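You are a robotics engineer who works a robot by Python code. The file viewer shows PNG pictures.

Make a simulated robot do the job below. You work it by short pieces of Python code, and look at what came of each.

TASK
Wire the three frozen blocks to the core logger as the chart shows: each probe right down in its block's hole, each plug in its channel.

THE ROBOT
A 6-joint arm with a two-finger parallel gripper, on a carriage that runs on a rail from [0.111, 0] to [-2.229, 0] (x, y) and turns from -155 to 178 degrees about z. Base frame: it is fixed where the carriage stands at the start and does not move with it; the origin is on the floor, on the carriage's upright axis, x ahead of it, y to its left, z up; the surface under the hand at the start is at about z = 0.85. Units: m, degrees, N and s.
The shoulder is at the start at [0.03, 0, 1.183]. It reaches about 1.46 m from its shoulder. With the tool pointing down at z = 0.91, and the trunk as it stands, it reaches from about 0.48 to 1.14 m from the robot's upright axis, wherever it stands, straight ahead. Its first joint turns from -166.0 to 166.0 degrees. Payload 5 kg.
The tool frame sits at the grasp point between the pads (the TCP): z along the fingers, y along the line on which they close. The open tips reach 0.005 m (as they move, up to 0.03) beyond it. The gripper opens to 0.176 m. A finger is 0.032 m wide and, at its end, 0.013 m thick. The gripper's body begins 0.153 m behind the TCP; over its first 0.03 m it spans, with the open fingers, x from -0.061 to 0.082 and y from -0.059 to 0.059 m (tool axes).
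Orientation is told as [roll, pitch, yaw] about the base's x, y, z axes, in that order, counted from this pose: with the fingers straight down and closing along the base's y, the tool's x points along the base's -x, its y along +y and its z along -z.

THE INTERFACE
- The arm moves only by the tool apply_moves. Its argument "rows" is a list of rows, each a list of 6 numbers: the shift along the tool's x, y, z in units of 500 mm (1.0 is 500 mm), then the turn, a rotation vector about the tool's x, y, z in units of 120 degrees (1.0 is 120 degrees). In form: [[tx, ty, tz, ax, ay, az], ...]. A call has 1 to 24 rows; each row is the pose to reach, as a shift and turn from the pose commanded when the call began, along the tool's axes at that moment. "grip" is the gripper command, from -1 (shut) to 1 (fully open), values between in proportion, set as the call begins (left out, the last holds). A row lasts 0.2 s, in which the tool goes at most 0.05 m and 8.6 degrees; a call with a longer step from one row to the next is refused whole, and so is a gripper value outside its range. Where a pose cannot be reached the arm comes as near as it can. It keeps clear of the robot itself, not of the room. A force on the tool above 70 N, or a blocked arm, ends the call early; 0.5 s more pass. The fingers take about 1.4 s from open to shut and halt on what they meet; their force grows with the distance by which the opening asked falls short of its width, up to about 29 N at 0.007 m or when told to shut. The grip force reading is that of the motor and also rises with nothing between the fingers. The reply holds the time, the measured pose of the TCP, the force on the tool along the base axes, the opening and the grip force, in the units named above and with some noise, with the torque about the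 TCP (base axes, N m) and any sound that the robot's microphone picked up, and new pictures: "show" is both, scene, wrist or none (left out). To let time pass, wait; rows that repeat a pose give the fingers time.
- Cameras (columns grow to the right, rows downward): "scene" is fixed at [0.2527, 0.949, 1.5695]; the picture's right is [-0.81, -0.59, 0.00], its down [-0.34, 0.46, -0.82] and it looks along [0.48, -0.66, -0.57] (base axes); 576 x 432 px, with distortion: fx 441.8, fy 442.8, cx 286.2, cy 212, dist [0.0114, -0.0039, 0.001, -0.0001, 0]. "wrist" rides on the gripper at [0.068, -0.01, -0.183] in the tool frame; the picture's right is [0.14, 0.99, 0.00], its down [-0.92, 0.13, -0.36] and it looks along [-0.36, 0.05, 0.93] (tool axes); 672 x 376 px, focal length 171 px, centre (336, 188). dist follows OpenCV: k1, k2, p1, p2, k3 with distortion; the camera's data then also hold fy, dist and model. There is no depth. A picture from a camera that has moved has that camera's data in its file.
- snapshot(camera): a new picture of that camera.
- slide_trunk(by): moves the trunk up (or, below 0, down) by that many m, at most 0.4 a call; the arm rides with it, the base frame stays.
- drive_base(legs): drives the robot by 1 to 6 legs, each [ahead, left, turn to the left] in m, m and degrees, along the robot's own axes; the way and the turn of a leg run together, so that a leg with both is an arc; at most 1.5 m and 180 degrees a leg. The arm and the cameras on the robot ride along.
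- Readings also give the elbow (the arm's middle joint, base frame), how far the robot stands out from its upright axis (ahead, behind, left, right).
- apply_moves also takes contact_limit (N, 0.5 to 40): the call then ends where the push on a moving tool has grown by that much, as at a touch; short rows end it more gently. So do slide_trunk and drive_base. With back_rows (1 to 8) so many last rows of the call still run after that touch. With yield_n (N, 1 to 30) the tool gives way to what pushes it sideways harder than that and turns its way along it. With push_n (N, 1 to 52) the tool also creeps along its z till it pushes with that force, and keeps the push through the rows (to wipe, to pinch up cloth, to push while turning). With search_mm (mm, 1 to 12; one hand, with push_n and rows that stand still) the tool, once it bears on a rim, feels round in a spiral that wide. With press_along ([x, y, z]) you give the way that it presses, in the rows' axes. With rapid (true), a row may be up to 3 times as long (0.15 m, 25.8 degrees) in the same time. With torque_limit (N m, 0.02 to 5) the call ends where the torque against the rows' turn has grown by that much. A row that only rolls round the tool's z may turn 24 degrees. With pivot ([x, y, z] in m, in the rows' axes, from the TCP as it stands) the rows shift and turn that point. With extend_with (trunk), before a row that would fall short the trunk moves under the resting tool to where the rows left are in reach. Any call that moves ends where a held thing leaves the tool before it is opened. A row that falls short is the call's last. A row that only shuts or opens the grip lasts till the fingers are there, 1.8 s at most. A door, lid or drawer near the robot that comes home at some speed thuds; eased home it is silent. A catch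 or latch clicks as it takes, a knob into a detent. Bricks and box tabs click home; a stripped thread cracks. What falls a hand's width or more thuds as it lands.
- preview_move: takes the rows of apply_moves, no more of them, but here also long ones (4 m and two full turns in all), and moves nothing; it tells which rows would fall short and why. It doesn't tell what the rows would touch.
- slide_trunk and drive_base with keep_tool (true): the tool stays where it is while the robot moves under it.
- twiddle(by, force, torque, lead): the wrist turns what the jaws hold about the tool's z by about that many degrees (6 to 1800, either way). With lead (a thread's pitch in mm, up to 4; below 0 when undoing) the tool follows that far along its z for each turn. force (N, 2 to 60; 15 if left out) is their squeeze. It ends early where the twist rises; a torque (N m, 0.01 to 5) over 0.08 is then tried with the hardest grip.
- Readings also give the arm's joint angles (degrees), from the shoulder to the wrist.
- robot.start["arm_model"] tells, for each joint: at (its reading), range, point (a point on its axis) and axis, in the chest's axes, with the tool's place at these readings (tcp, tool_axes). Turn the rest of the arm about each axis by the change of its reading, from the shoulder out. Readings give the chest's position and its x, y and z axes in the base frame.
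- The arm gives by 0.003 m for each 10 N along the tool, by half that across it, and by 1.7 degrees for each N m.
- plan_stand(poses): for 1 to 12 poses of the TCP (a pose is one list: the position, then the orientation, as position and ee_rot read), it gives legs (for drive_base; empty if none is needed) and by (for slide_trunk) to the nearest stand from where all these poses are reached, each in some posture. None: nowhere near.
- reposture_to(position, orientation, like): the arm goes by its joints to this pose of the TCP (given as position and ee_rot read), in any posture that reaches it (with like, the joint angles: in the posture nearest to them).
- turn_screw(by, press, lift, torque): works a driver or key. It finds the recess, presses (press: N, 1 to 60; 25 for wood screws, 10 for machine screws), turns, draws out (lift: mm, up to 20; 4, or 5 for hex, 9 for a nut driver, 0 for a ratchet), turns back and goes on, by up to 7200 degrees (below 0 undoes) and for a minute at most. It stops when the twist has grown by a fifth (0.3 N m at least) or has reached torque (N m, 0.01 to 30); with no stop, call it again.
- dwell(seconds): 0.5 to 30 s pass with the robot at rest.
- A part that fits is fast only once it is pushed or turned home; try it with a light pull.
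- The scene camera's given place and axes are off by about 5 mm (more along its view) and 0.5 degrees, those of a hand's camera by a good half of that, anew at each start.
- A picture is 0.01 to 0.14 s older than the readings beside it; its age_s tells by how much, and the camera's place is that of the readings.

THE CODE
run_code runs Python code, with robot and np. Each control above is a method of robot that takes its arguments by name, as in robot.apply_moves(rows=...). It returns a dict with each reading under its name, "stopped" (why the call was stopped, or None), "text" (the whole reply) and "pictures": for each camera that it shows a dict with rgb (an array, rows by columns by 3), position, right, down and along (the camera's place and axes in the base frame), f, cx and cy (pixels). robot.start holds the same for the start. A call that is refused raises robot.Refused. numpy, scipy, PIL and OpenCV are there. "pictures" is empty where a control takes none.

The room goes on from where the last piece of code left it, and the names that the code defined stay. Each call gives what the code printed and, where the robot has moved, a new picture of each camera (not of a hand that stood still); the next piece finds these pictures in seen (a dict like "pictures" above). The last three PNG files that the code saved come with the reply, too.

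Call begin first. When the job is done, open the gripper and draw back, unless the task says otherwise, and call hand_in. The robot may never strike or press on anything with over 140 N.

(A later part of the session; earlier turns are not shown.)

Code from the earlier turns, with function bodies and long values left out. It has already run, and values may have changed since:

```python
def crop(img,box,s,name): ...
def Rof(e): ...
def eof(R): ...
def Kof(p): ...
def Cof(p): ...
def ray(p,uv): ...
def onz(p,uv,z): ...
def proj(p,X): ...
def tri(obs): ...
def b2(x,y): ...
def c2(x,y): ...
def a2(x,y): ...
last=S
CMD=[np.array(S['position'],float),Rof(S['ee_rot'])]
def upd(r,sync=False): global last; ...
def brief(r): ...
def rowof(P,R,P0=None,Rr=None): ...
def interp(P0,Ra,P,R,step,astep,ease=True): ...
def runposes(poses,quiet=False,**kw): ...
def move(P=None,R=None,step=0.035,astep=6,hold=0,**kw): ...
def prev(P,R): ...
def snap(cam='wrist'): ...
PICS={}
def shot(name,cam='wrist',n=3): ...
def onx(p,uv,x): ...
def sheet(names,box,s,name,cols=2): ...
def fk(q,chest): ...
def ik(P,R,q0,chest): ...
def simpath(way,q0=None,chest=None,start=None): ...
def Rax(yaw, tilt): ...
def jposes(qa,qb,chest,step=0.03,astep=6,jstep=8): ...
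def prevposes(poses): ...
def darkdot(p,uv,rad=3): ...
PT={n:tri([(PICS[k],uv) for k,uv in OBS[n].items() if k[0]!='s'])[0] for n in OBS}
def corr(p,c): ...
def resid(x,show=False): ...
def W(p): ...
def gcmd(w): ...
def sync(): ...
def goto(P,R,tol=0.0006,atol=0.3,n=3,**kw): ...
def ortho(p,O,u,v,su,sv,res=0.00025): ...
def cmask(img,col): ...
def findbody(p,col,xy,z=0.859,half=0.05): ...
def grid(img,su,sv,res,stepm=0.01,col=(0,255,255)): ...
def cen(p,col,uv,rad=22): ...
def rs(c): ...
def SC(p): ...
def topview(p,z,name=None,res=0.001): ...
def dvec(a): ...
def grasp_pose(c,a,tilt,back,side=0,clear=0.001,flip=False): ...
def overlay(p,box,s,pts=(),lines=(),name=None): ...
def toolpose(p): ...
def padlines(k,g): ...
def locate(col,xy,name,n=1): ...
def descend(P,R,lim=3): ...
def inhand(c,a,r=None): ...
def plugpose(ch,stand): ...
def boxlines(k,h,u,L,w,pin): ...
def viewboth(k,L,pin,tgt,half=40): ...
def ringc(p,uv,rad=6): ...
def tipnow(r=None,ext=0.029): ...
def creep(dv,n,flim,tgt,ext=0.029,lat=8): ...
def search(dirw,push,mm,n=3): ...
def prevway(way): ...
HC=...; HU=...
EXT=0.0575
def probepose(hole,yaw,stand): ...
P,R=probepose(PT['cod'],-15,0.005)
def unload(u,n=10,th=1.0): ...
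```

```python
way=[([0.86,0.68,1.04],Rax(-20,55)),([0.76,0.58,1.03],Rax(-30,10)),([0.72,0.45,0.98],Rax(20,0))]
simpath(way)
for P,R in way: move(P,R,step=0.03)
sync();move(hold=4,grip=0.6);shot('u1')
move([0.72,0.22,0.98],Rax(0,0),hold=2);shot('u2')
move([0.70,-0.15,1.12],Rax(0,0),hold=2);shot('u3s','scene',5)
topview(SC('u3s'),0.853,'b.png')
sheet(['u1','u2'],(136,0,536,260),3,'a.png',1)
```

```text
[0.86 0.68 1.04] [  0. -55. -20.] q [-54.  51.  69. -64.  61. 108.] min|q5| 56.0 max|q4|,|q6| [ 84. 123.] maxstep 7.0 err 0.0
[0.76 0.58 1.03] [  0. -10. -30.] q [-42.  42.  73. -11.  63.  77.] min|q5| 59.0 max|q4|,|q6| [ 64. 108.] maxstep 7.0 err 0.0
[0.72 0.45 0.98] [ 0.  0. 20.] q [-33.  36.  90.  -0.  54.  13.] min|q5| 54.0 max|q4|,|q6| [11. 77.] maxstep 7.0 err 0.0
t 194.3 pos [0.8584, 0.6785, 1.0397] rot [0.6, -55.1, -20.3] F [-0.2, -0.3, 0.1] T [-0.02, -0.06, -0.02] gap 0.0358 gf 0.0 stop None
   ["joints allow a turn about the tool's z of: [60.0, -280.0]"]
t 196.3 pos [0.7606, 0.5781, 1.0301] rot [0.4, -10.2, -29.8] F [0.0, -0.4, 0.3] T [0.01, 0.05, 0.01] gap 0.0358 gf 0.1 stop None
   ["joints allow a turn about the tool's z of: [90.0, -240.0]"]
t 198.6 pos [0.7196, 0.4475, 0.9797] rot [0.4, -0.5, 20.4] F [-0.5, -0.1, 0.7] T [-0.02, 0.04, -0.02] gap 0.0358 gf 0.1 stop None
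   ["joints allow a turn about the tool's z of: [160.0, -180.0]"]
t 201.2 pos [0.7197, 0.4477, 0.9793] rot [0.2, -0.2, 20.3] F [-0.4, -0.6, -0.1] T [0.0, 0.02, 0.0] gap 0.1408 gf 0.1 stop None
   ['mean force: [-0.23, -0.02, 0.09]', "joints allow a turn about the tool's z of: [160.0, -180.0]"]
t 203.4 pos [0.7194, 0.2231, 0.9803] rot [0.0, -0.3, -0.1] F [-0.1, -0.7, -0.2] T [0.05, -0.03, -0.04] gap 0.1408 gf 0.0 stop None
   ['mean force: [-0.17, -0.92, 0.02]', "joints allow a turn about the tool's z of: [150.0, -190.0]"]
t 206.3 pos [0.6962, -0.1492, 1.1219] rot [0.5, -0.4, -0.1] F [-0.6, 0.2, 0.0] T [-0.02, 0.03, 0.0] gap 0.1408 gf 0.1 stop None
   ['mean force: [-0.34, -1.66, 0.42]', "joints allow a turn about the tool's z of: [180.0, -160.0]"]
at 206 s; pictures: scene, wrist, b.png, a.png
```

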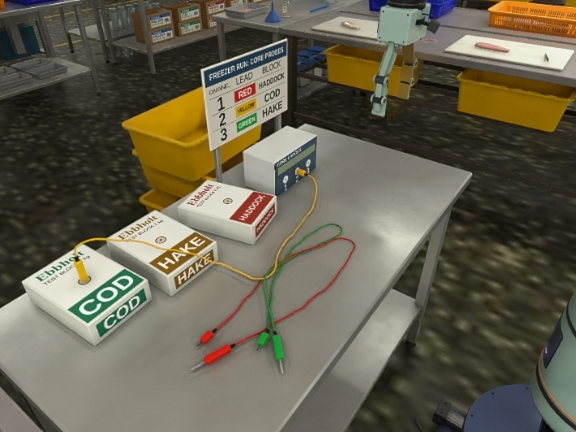

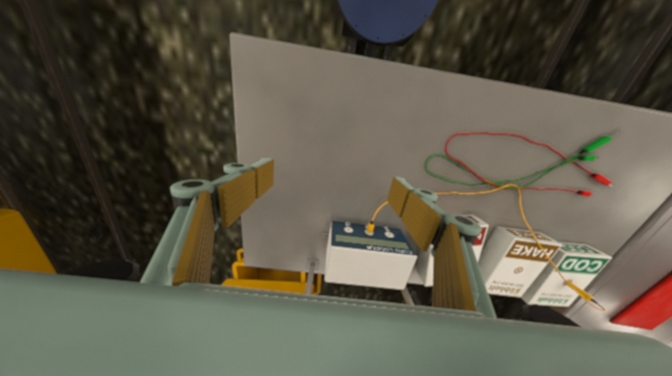

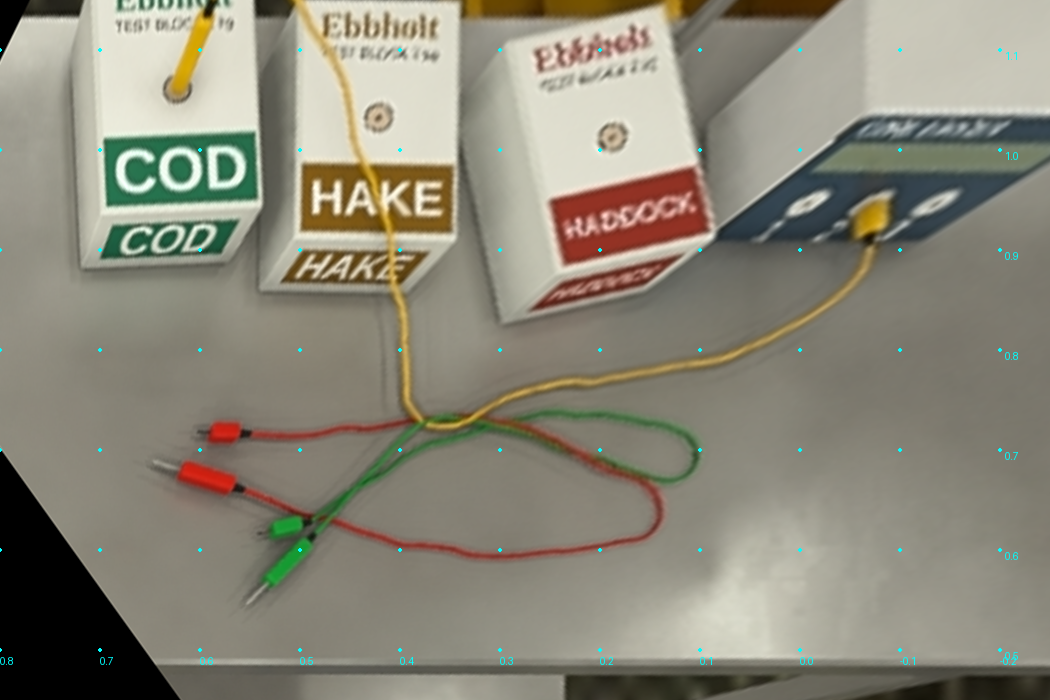

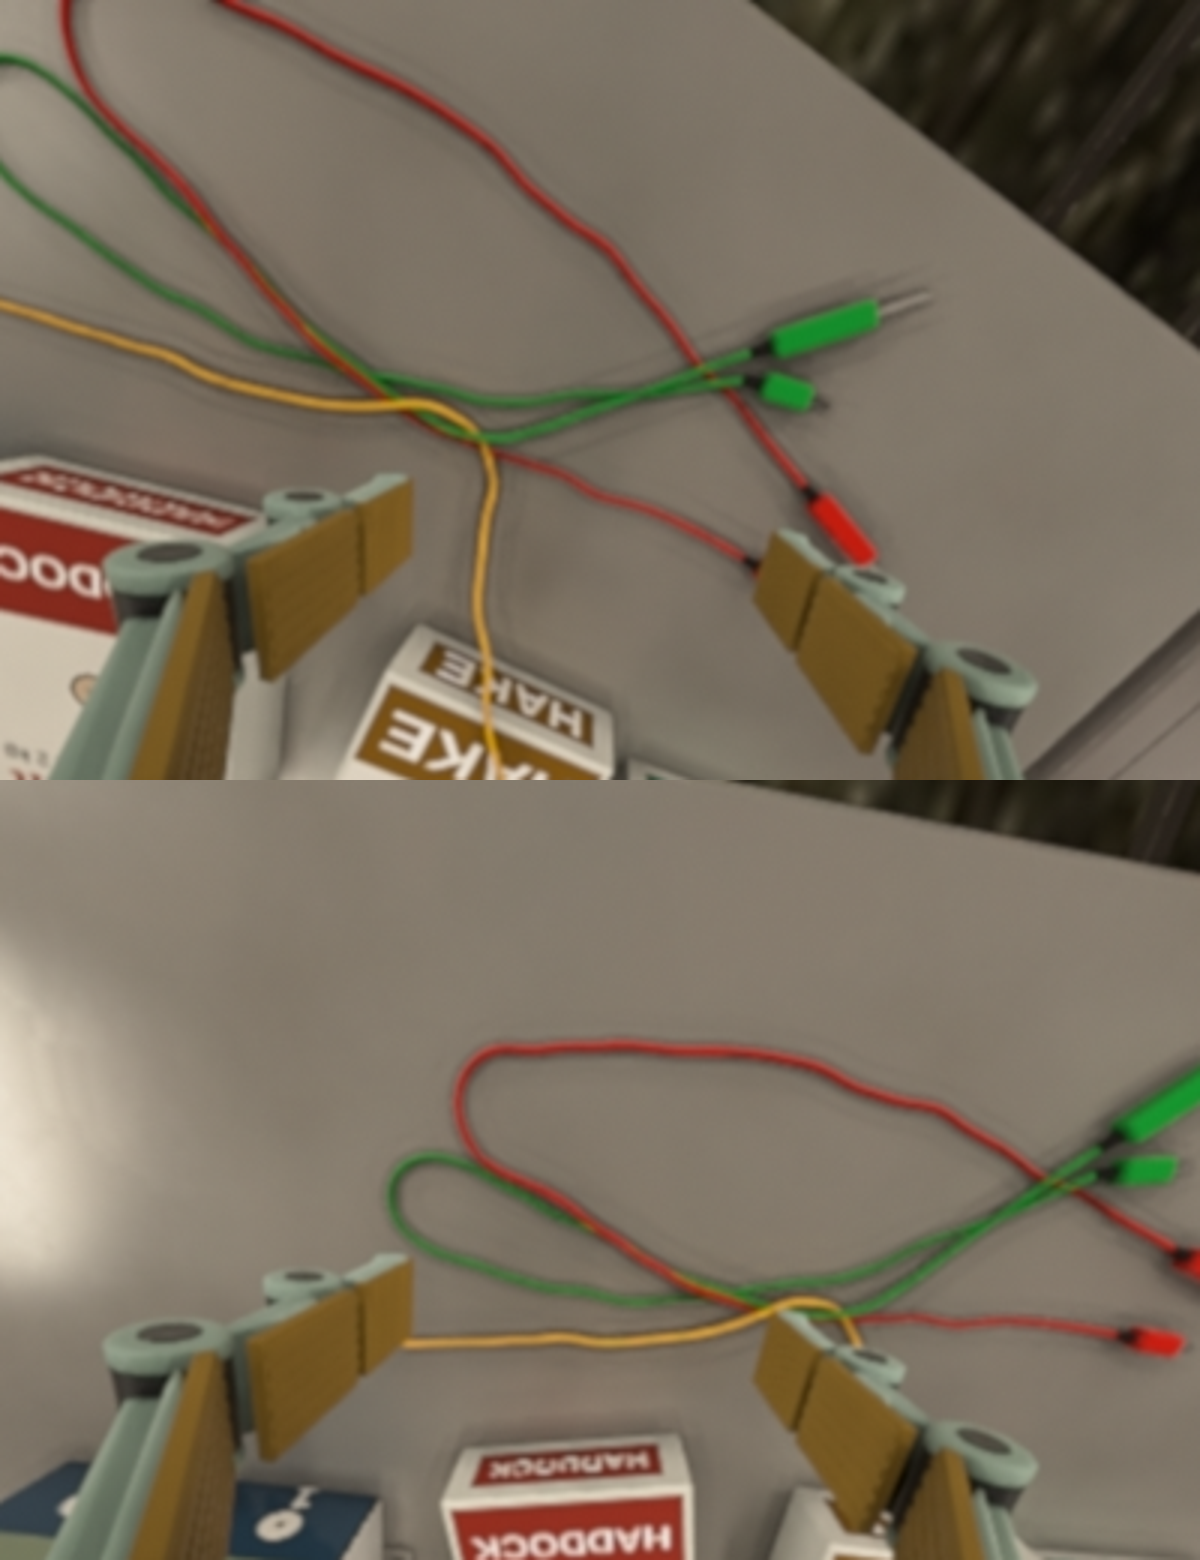

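```python
def pick_plug(col,xy,a0,tag,opening=0.030):
    P,R=grasp_pose(xy,a0,8,0.007)
    move(P+[0,0,0.05],R,grip=gcmd(opening),hold=2,quiet=True)
    c,a=locate(col,xy,tag+'a')
    if abs((a-a0+180)%360-180)>90: a-=180
    P,R=grasp_pose(c,a,8,0.007,clear=0.001)
    goto(P+[0,0,0.02],R)
    c,a=locate(col,c,tag+'b')
    if abs((a-a0+180)%360-180)>90: a-=180
    return c,a
def grab(c,a,tilt,back,flip,clear=0.0008):
    global HC,HU
    P,R=grasp_pose(c,a,tilt,back,clear=clear,flip=flip)
    r=descend(P,R)
    if not r['stopped']:
        r=move(hold=4,grip=-1);HC,HU=inhand(c,a);print(HC,HU)
    return r
move([0.68,0.40,1.05],Rax(60,5),grip=gcmd(0.03),quiet=True)
c,a=pick_plug('r',(0.718,0.575),90,'rp')
sheet(['rpb'],(276,120,396,220),8,'a.png',1)
```

```text
body [0.7144 0.5786] 88.2 0.0285 0.0142
t 214.8 pos [0.7136, 0.5692, 0.9028] rot [0.1, -7.8, 88.1] F [-0.3, 0.0, -0.7] T [-0.02, -0.05, -0.01] gap 0.0305 gf 0.0 stop None
   ['mean force: [-0.11, -0.26, -0.03]', "joints allow a turn about the tool's z of: [230.0, -110.0]"]
body [0.7154 0.5793] 87.7 0.0286 0.0141
at 215 s; pictures: scene, wrist, a.png
```

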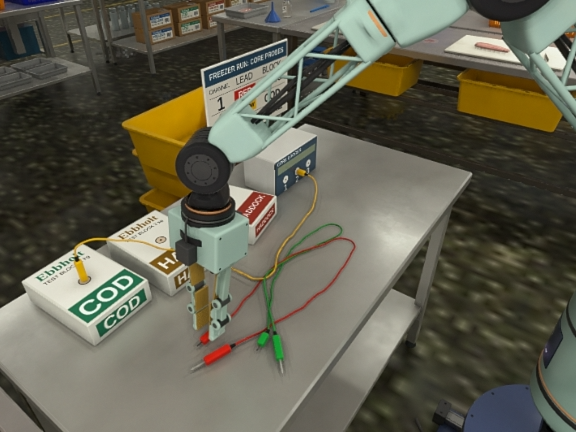

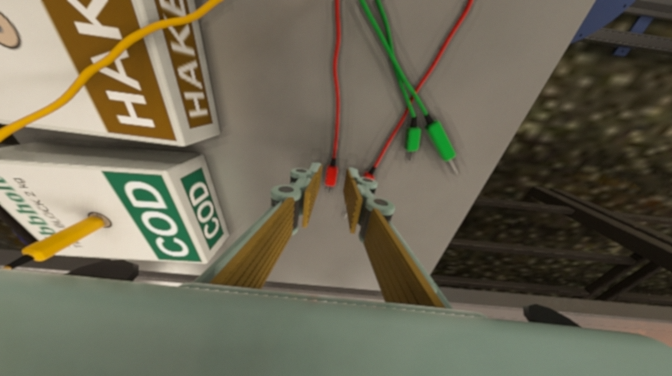

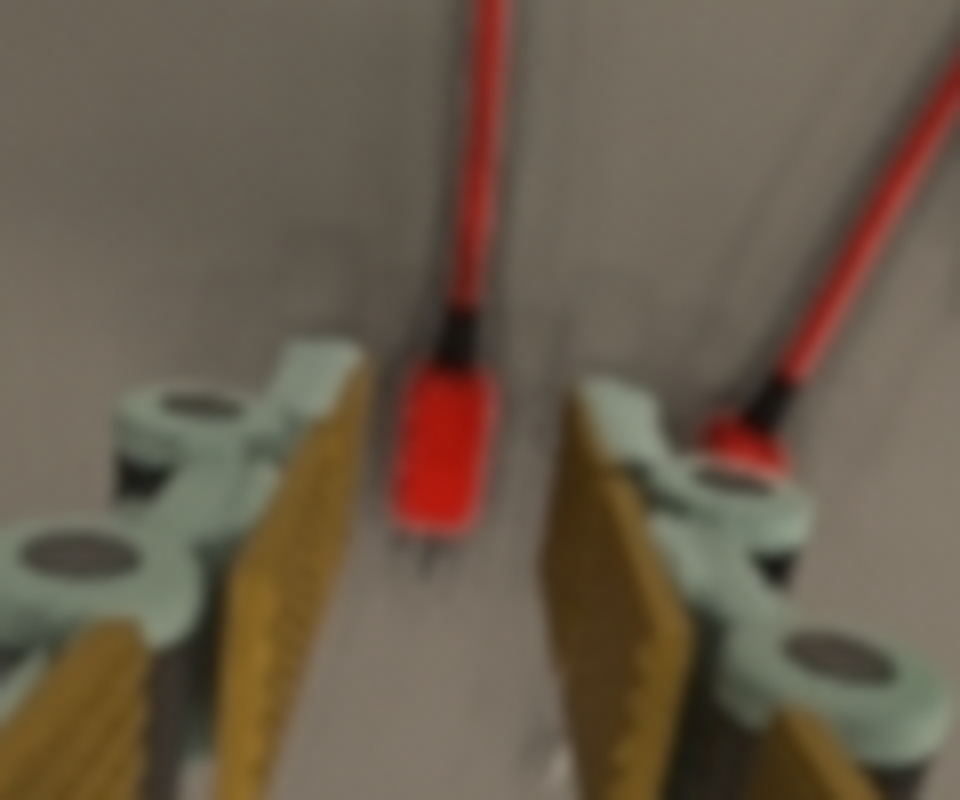

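```python
r=grab(c,a,8,0.007,False)
if not r['stopped']:
    move(CMD[0]+[0,0,0.04],step=0.012)
    move([0.60,0.50,1.0],Rax(95,8),step=0.02)
    shot('c1','scene',1)
    move([0.58,0.36,1.10],Rax(80,8),step=0.02,hold=2)
    shot('c2','scene',1)
    sheet(['c1','c2'],(100,130,450,400),2,'a.png')
```

```text
t 217.8 pos [0.7152, 0.5693, 0.8828] rot [0.1, -7.8, 88.1] F [0.9, -0.1, 1.6] T [0.0, -0.04, -0.02] gap 0.0305 gf 0.0 stop None
   ["joints allow a turn about the tool's z of: [230.0, -110.0]"]
  off [0.0002 0.0012 0.0001]
t 219.3 pos [0.7152, 0.5692, 0.8824] rot [0.1, -7.8, 88.1] F [-0.6, -0.5, 0.9] T [0.02, 0.02, 0.0] gap 0.0149 gf 28.3 stop None
   ['mean force: [-0.06, 0.05, 0.08]', "joints allow a turn about the tool's z of: [230.0, -110.0]"]
[-0.0067  0.      0.0255] [-0.9907  0.      0.1357]
t 220.5 pos [0.7151, 0.5709, 0.9234] rot [0.0, -7.9, 88.2] F [-0.2, 0.1, -0.1] T [-0.03, -0.02, -0.01] gap 0.0149 gf 28.3 stop None
   ["joints allow a turn about the tool's z of: [220.0, -110.0]"]
t 222.5 pos [0.5981, 0.5008, 1.0] rot [-0.3, -8.1, 95.1] F [0.4, 0.4, 0.6] T [-0.04, 0.02, 0.03] gap 0.0149 gf 28.7 stop None
   ["joints allow a turn about the tool's z of: [230.0, -110.0]"]
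ERR pos 0.021136697944570362
t 224.8 pos [0.5798, 0.3784, 1.0896] rot [0.1, -8.1, 81.6] F [1.2, 0.0, -0.9] T [0.01, -0.04, 0.02] gap 0.0149 gf 28.7 stop None
   ["out of reach, approached as far as the arm can: row 9 (row 9: the arm would meet the robot's body; short by 0.021 m and 2.0 degrees)", "joints allow a turn about the tool's z of: [220.0, -110.0]"]
at 225 s; pictures: scene, wrist, a.png
```

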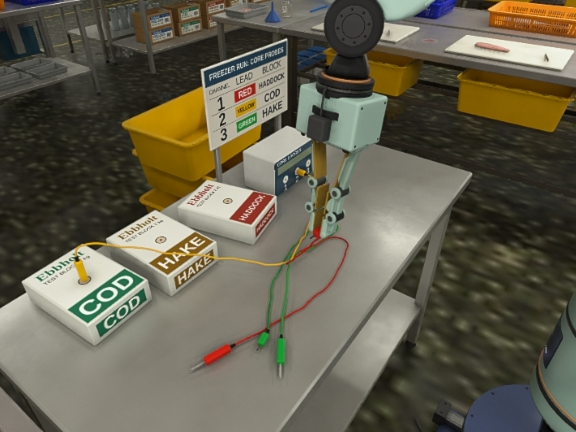

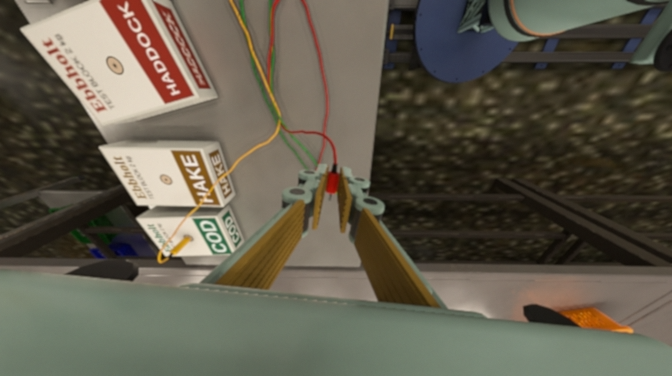

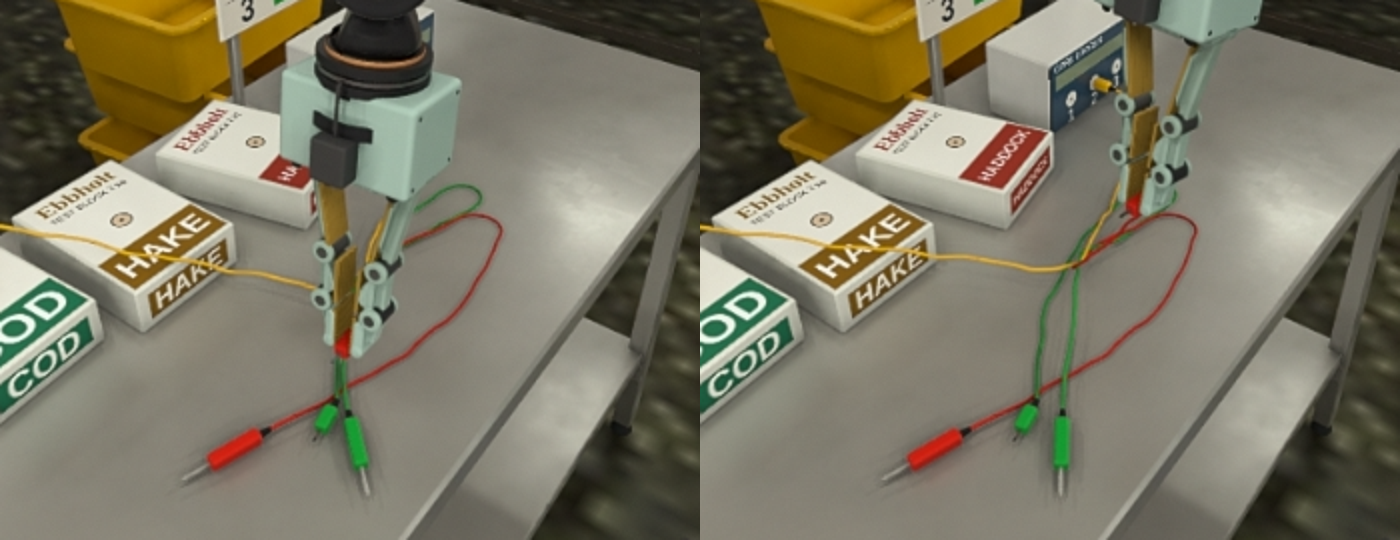

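```python
sync()
shot('c3',n=6);shot('c3s','scene',6)
crop(PICS['c3']['rgb'],(200,0,380,200),5,'a.png')
crop(PICS['c3s']['rgb'],(220,200,370,390),5.5,'b.png')
print(last['joint angles'],last['chest position'])
```

```text
[-31.4, 17.1, 0.0, 109.5, 8.5, 48.6, -55.7] [0.0007, -0.0011, 1.0554]
at 226 s; pictures: scene, wrist, a.png, b.png
```

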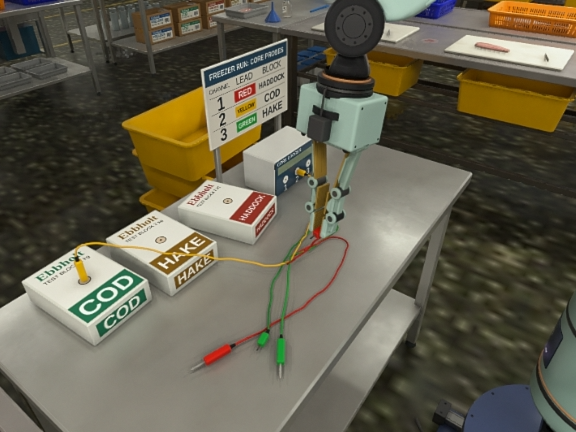

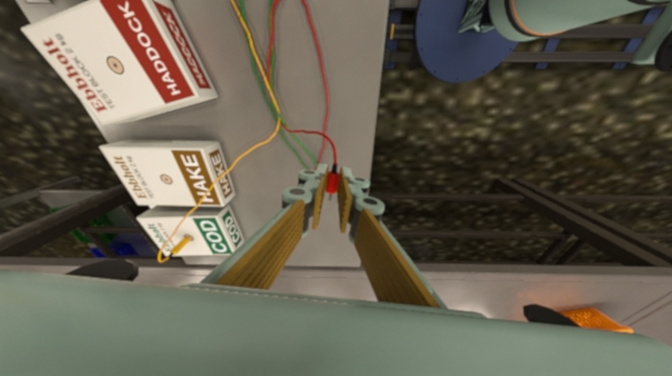

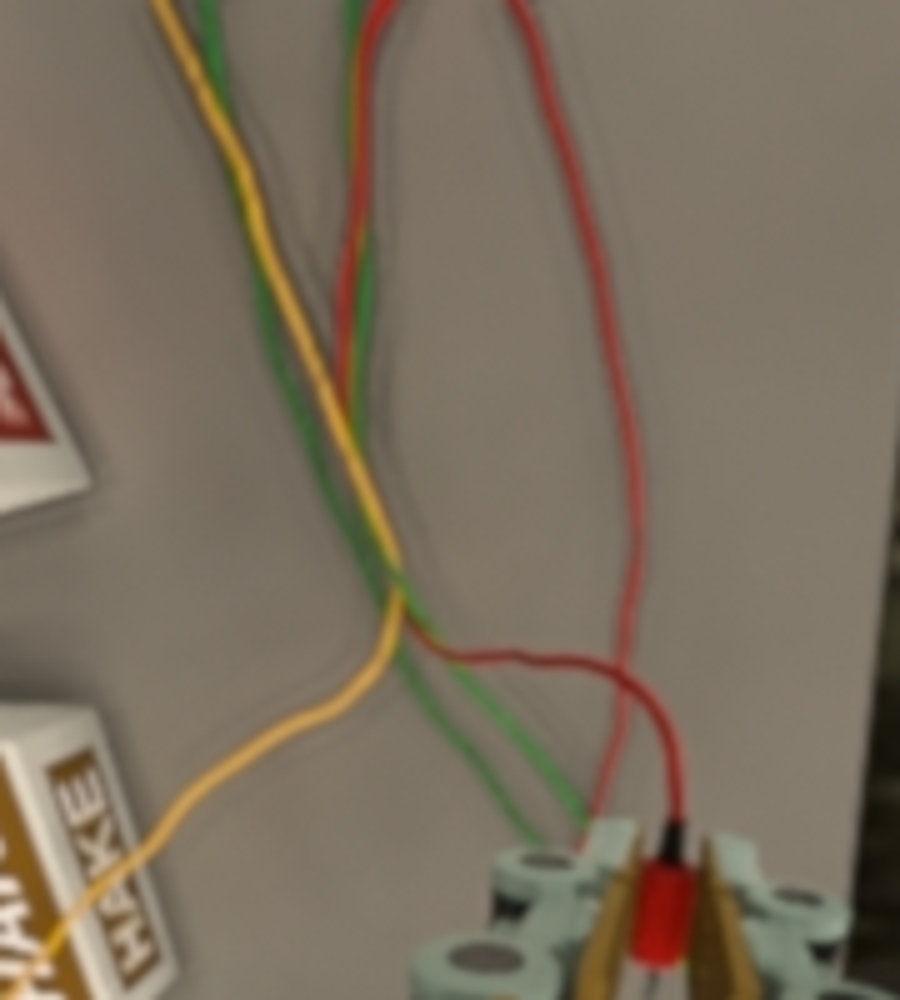

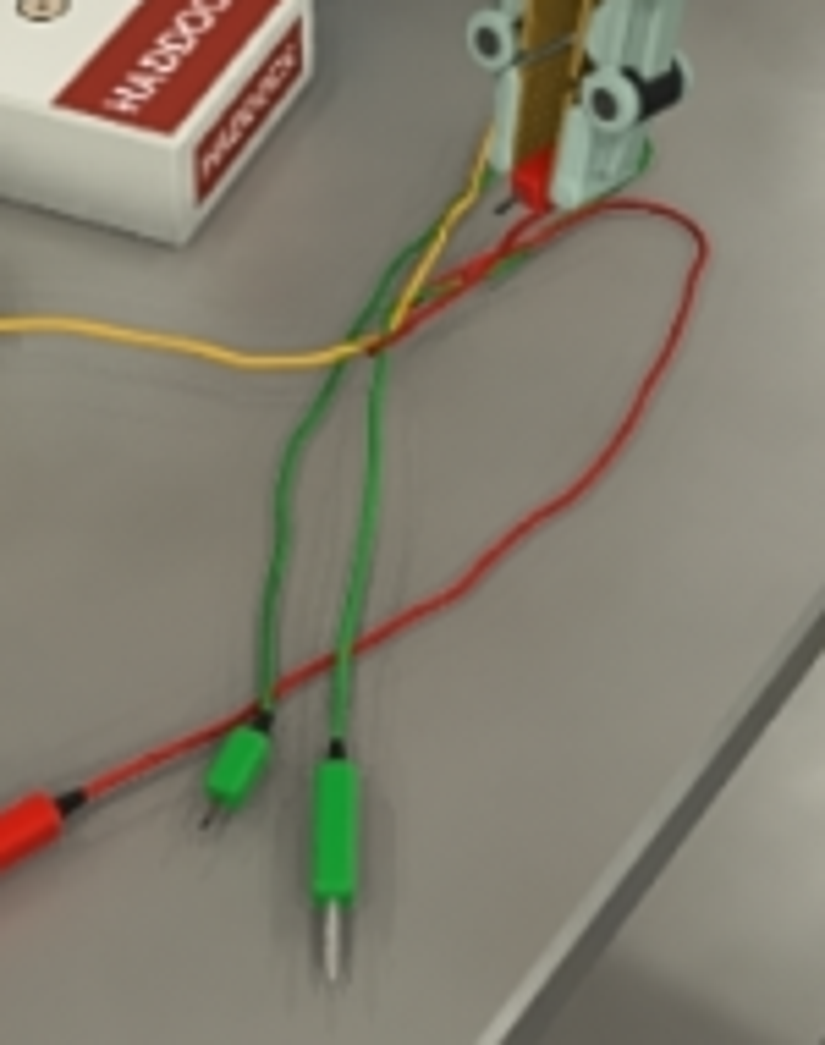

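```python
def gentle(P,R,tag=None,step=0.012,astep=4):
    r=move(P,R,step=step,astep=astep,hold=3,quiet=True);print(r['position'],r['ee_rot'],'meanF',r.get('mean force'),r['stopped'],'reach' if 'out of reach' in r['text'] else '')
    if tag: shot(tag+'s','scene',2);shot(tag,n=1)
    return r
gentle([0.68,0.30,1.10],Rax(40,8),'d1')
gentle([0.74,0.20,1.07],Rax(0,8),'d2')
sheet(['d1s','d2s'],(130,130,400,400),2.6,'a.png')
sheet(['d1','d2'],(250,0,672,260),2.4,'b.png',1)
```

```text
[0.6812, 0.3004, 1.0995] [-0.3, -8.1, 40.2] meanF [0.24, -0.07, -0.2] None 
[0.7414, 0.201, 1.0698] [-0.4, -8.3, 0.4] meanF [0.21, -0.01, -0.05] None
at 231 s; pictures: scene, wrist, a.png, b.png
```

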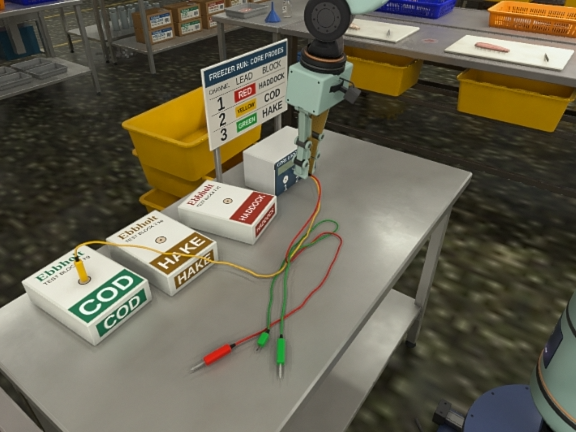

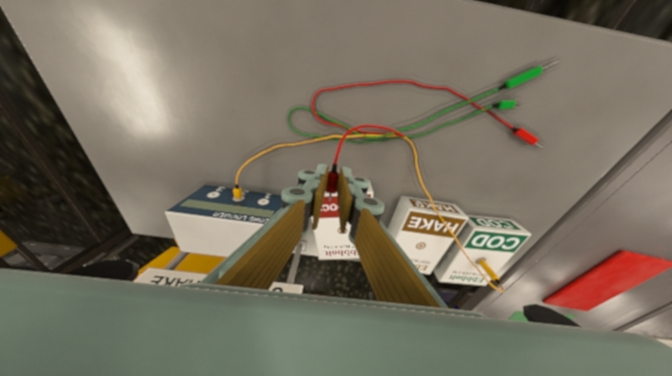

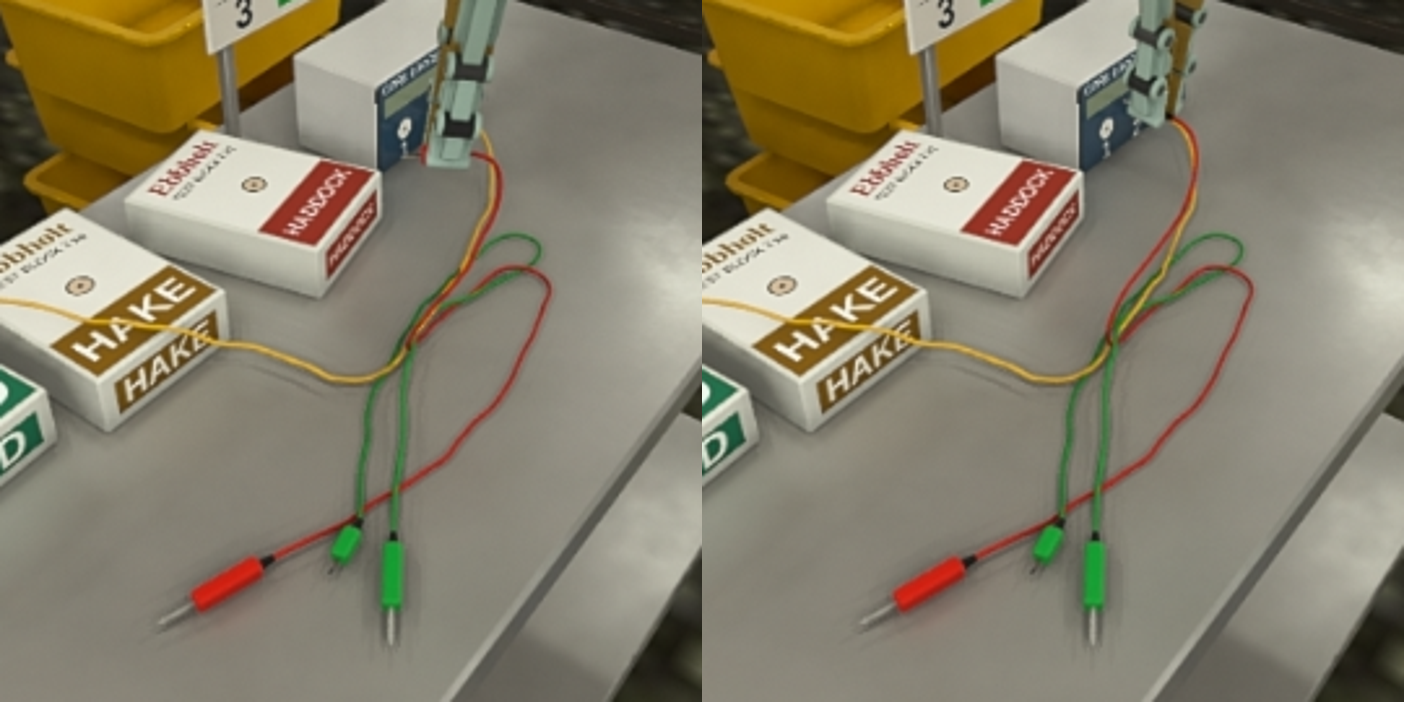

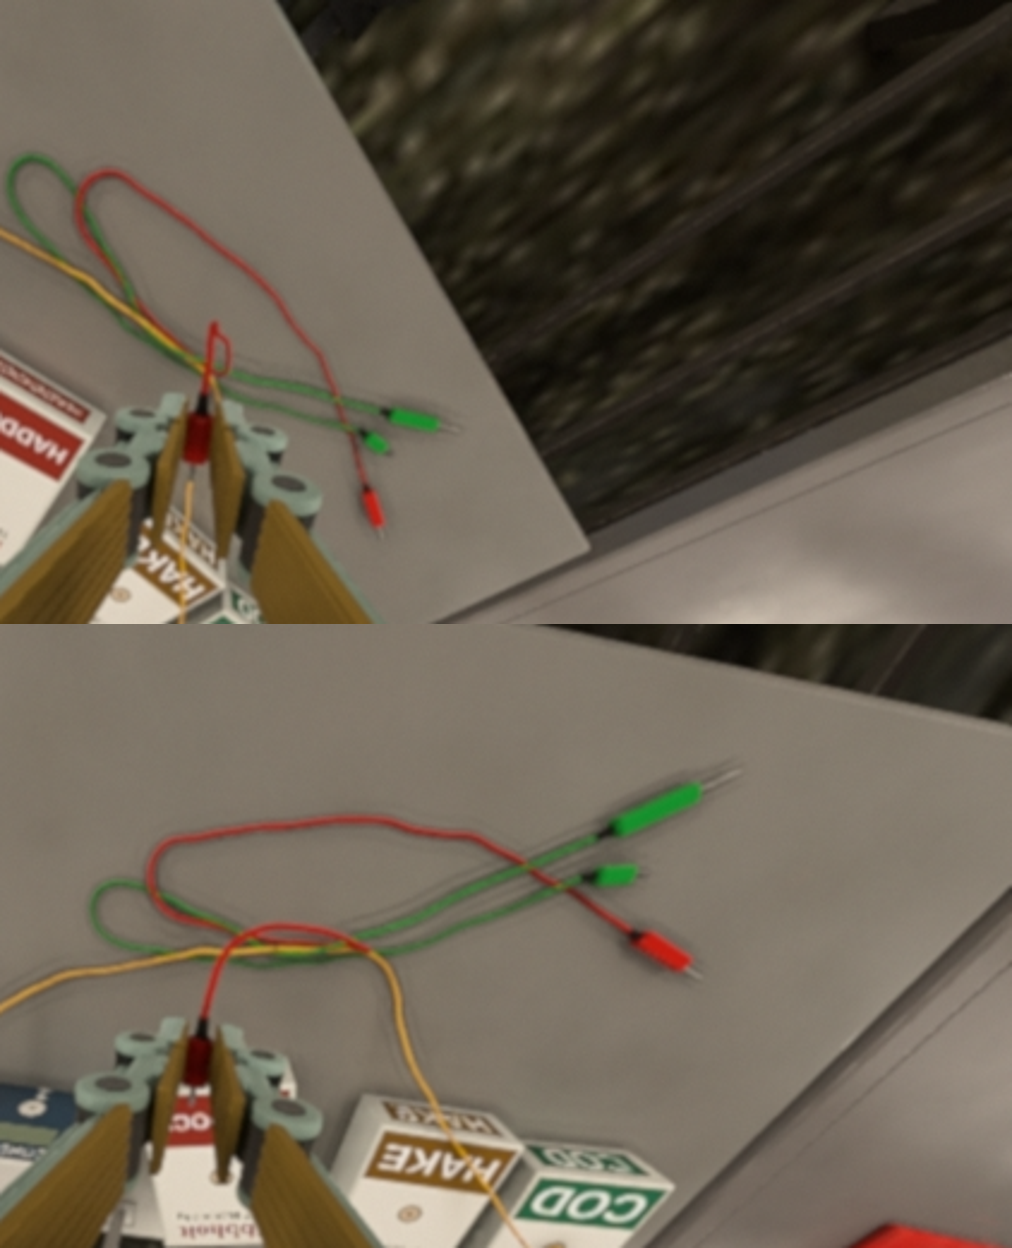

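```python
gentle([0.80,0.09,0.99],Rax(0,8))
def plugpose(ch,stand):
    tilt=np.degrees(np.arcsin(HU[2]));R=Rax(0,tilt);cen_=PT[ch]+[0,0,0.0007]-np.array([0.029+stand,0,0]);return cen_-R@HC,R
P,R=plugpose('ch1',0.008)
gentle(P+[-0.012,0,0.005],R)
goto(P,R)
viewboth('p1',0.028,0.015,PT['ch1'])
```

```text
[0.8027, 0.0902, 0.9892] [-0.4, -8.3, 0.4] meanF [0.68, -0.44, -0.71] None 
[0.8517, 0.043, 0.9218] [-0.3, -8.3, 0.3] meanF [0.04, -0.02, -0.63] None 
t 240.0 pos [0.8613, 0.0437, 0.9169] rot [-0.1, -7.5, 0.2] F [0.3, -0.2, -0.8] T [0.0, 0.02, -0.04] gap 0.0152 gf 28.7 stop None
   ['mean force: [-0.25, -0.18, 0.06]', "joints allow a turn about the tool's z of: [170.0, -170.0]"]
at 240 s; pictures: scene, wrist, a.png
```

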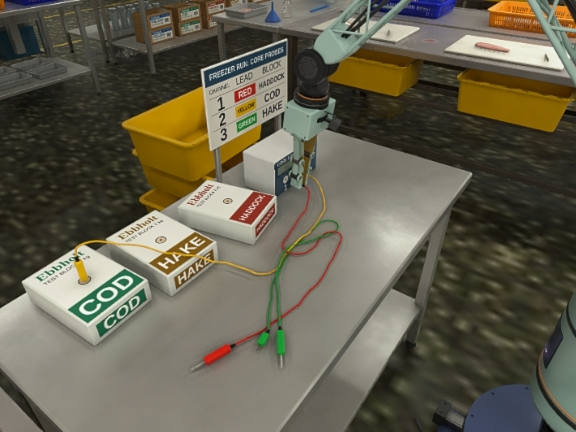

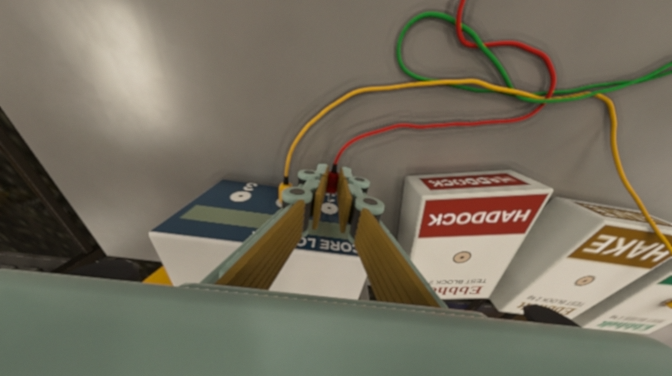

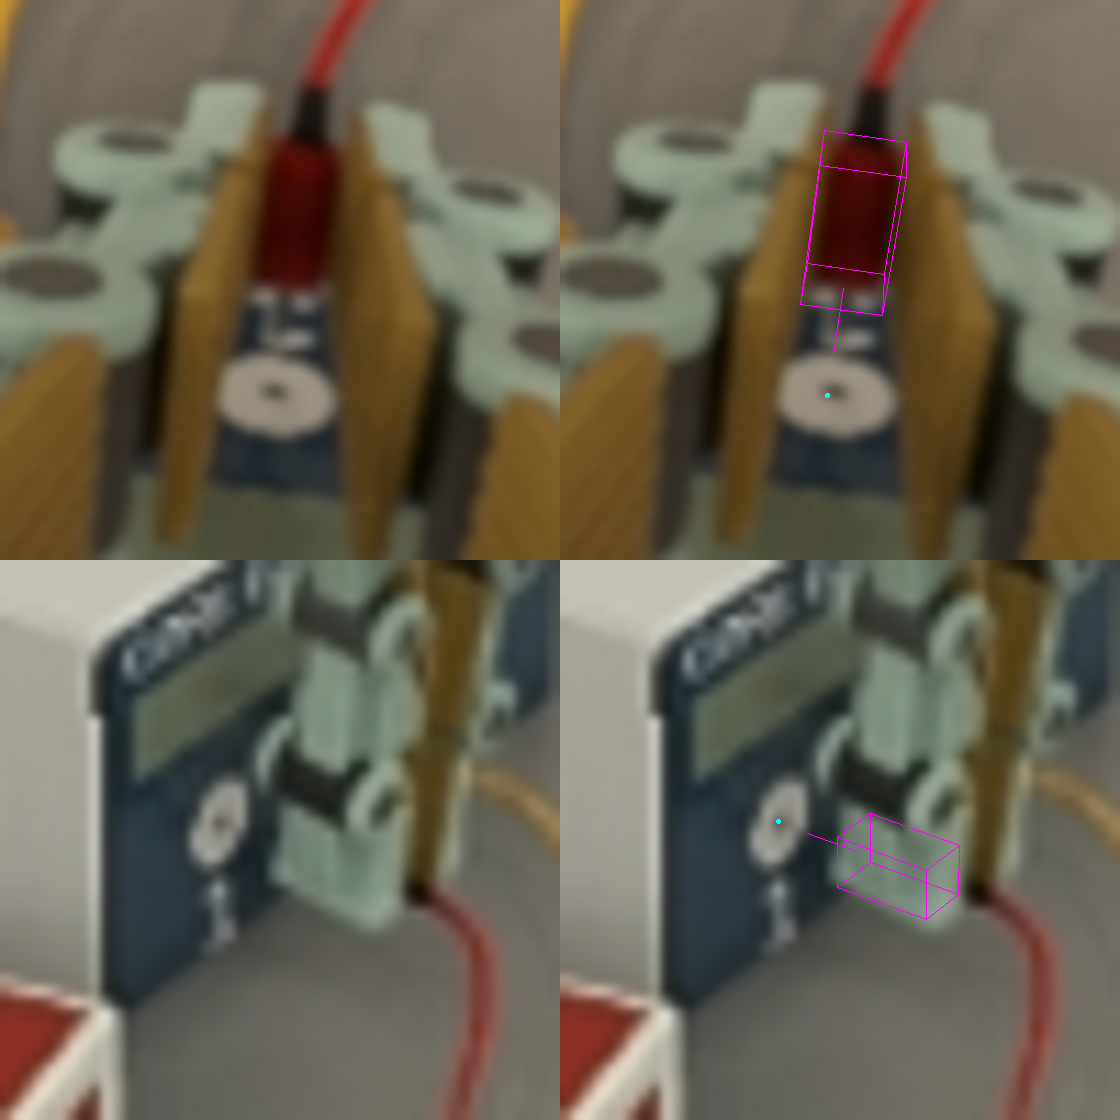

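```python
move(CMD[0]+[0,0.0008,0],quiet=True)
r=creep([0.002,0,0],12,4,PT['ch1'])
viewboth('p2',0.028,0.015,PT['ch1'])
```

```text
tip-tgt mm [-7.4  0.9  2. ] F [ 0.02  0.18 -0.54] T [-0.02, 0.04, -0.01] 0.0152  
tip-tgt mm [-4.7  0.1 -0.2] F [ 0.27  0.09 -0.12] T [0.02, 0.01, -0.03] 0.0152  
tip-tgt mm [-2.   0.1  0.7] F [ 0.39  0.1  -0.25] T [0.01, 0.03, 0.0] 0.0148  
tip-tgt mm [-1.3 -0.3  0. ] F [0.07 0.07 0.46] T [0.04, 0.0, -0.04] 0.0148  
tip-tgt mm [ 0.1 -0.2  0.4] F [-0.42  0.21 -0.21] T [-0.01, 0.03, -0.03] 0.0148  
tip-tgt mm [ 2.3  0.9 -0.4] F [ 0.03 -0.01  0.04] T [0.05, -0.02, 0.0] 0.0148  
tip-tgt mm [ 5.2 -0.7  1. ] F [-0.37  0.13 -0.64] T [0.0, -0.01, 0.03] 0.0148  
tip-tgt mm [5.3 0.4 0.6] F [-0.96  1.1  -1.38] T [0.05, -0.01, 0.07] 0.0148  
tip-tgt mm [7.7 0.2 0.7] F [-3.92  0.35 -0.48] T [0.0, 0.1, -0.04] 0.0148  
tip-tgt mm [10.7  0.5 -0.4] F [-3.1   1.59 -0.64] T [0.05, 0.04, 0.07] 0.0148  
tip-tgt mm [12.5 -1.   0.8] F [-5.45  0.51 -0.58] T [0.0, 0.13, 0.0] 0.0148
at 248 s; pictures: scene, wrist, a.png
```

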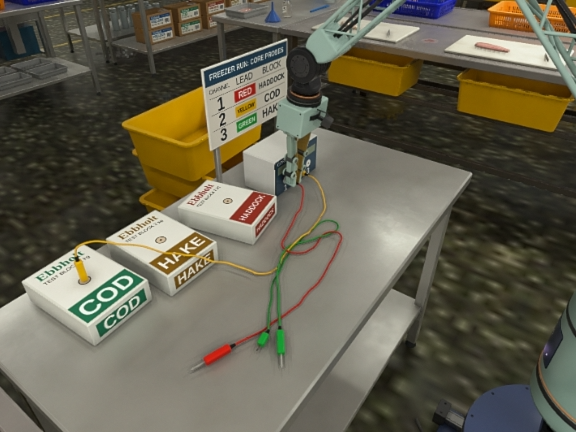

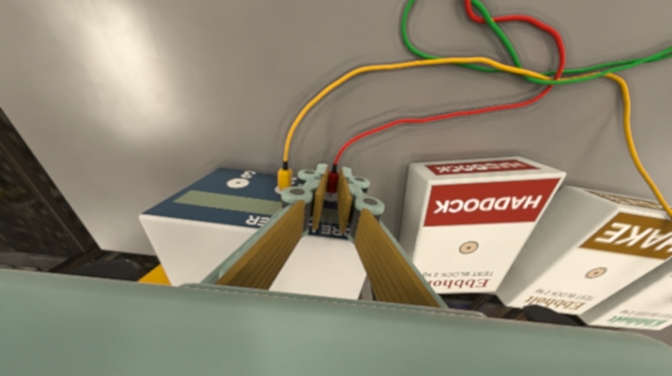

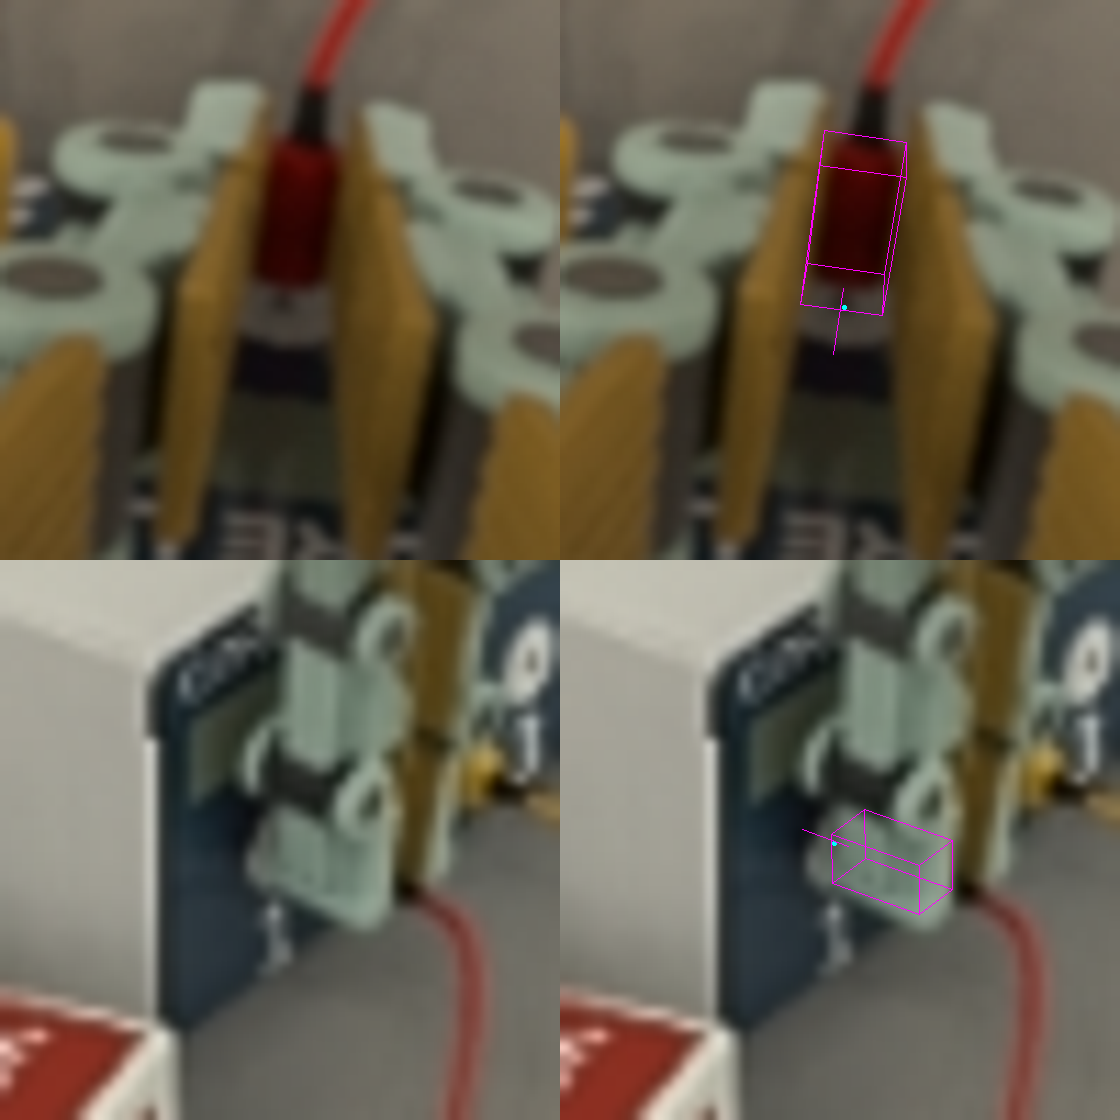

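```python
r=creep([0.0015,0,0],10,13,PT['ch1'])
viewboth('p3',0.028,0.015,PT['ch1'])
```

```text
tip-tgt mm [11.4  0.3  1.6] F [-6.85  1.55 -0.04] T [0.05, 0.16, 0.07] 0.0148  
tip-tgt mm [13.5  0.7  0.9] F [-9.93  1.88  1.31] T [0.08, 0.17, 0.07] 0.0148  
tip-tgt mm [15.4  0.2  1.3] F [-9.8   2.01  1.48] T [0.07, 0.12, 0.02] 0.0148  
tip-tgt mm [16.2 -0.4  0.8] F [-9.07  0.78 -0.82] T [-0.01, 0.24, 0.0] 0.0148  ['heard: snap']
tip-tgt mm [17.1 -0.8  0.8] F [-10.53   2.3    1.67] T [0.06, 0.19, 0.03] 0.0148  
tip-tgt mm [17.2 -0.7  0.8] F [-16.08   1.69   0.47] T [0.05, 0.29, 0.0] 0.0148
at 252 s; pictures: scene, wrist, a.png
```

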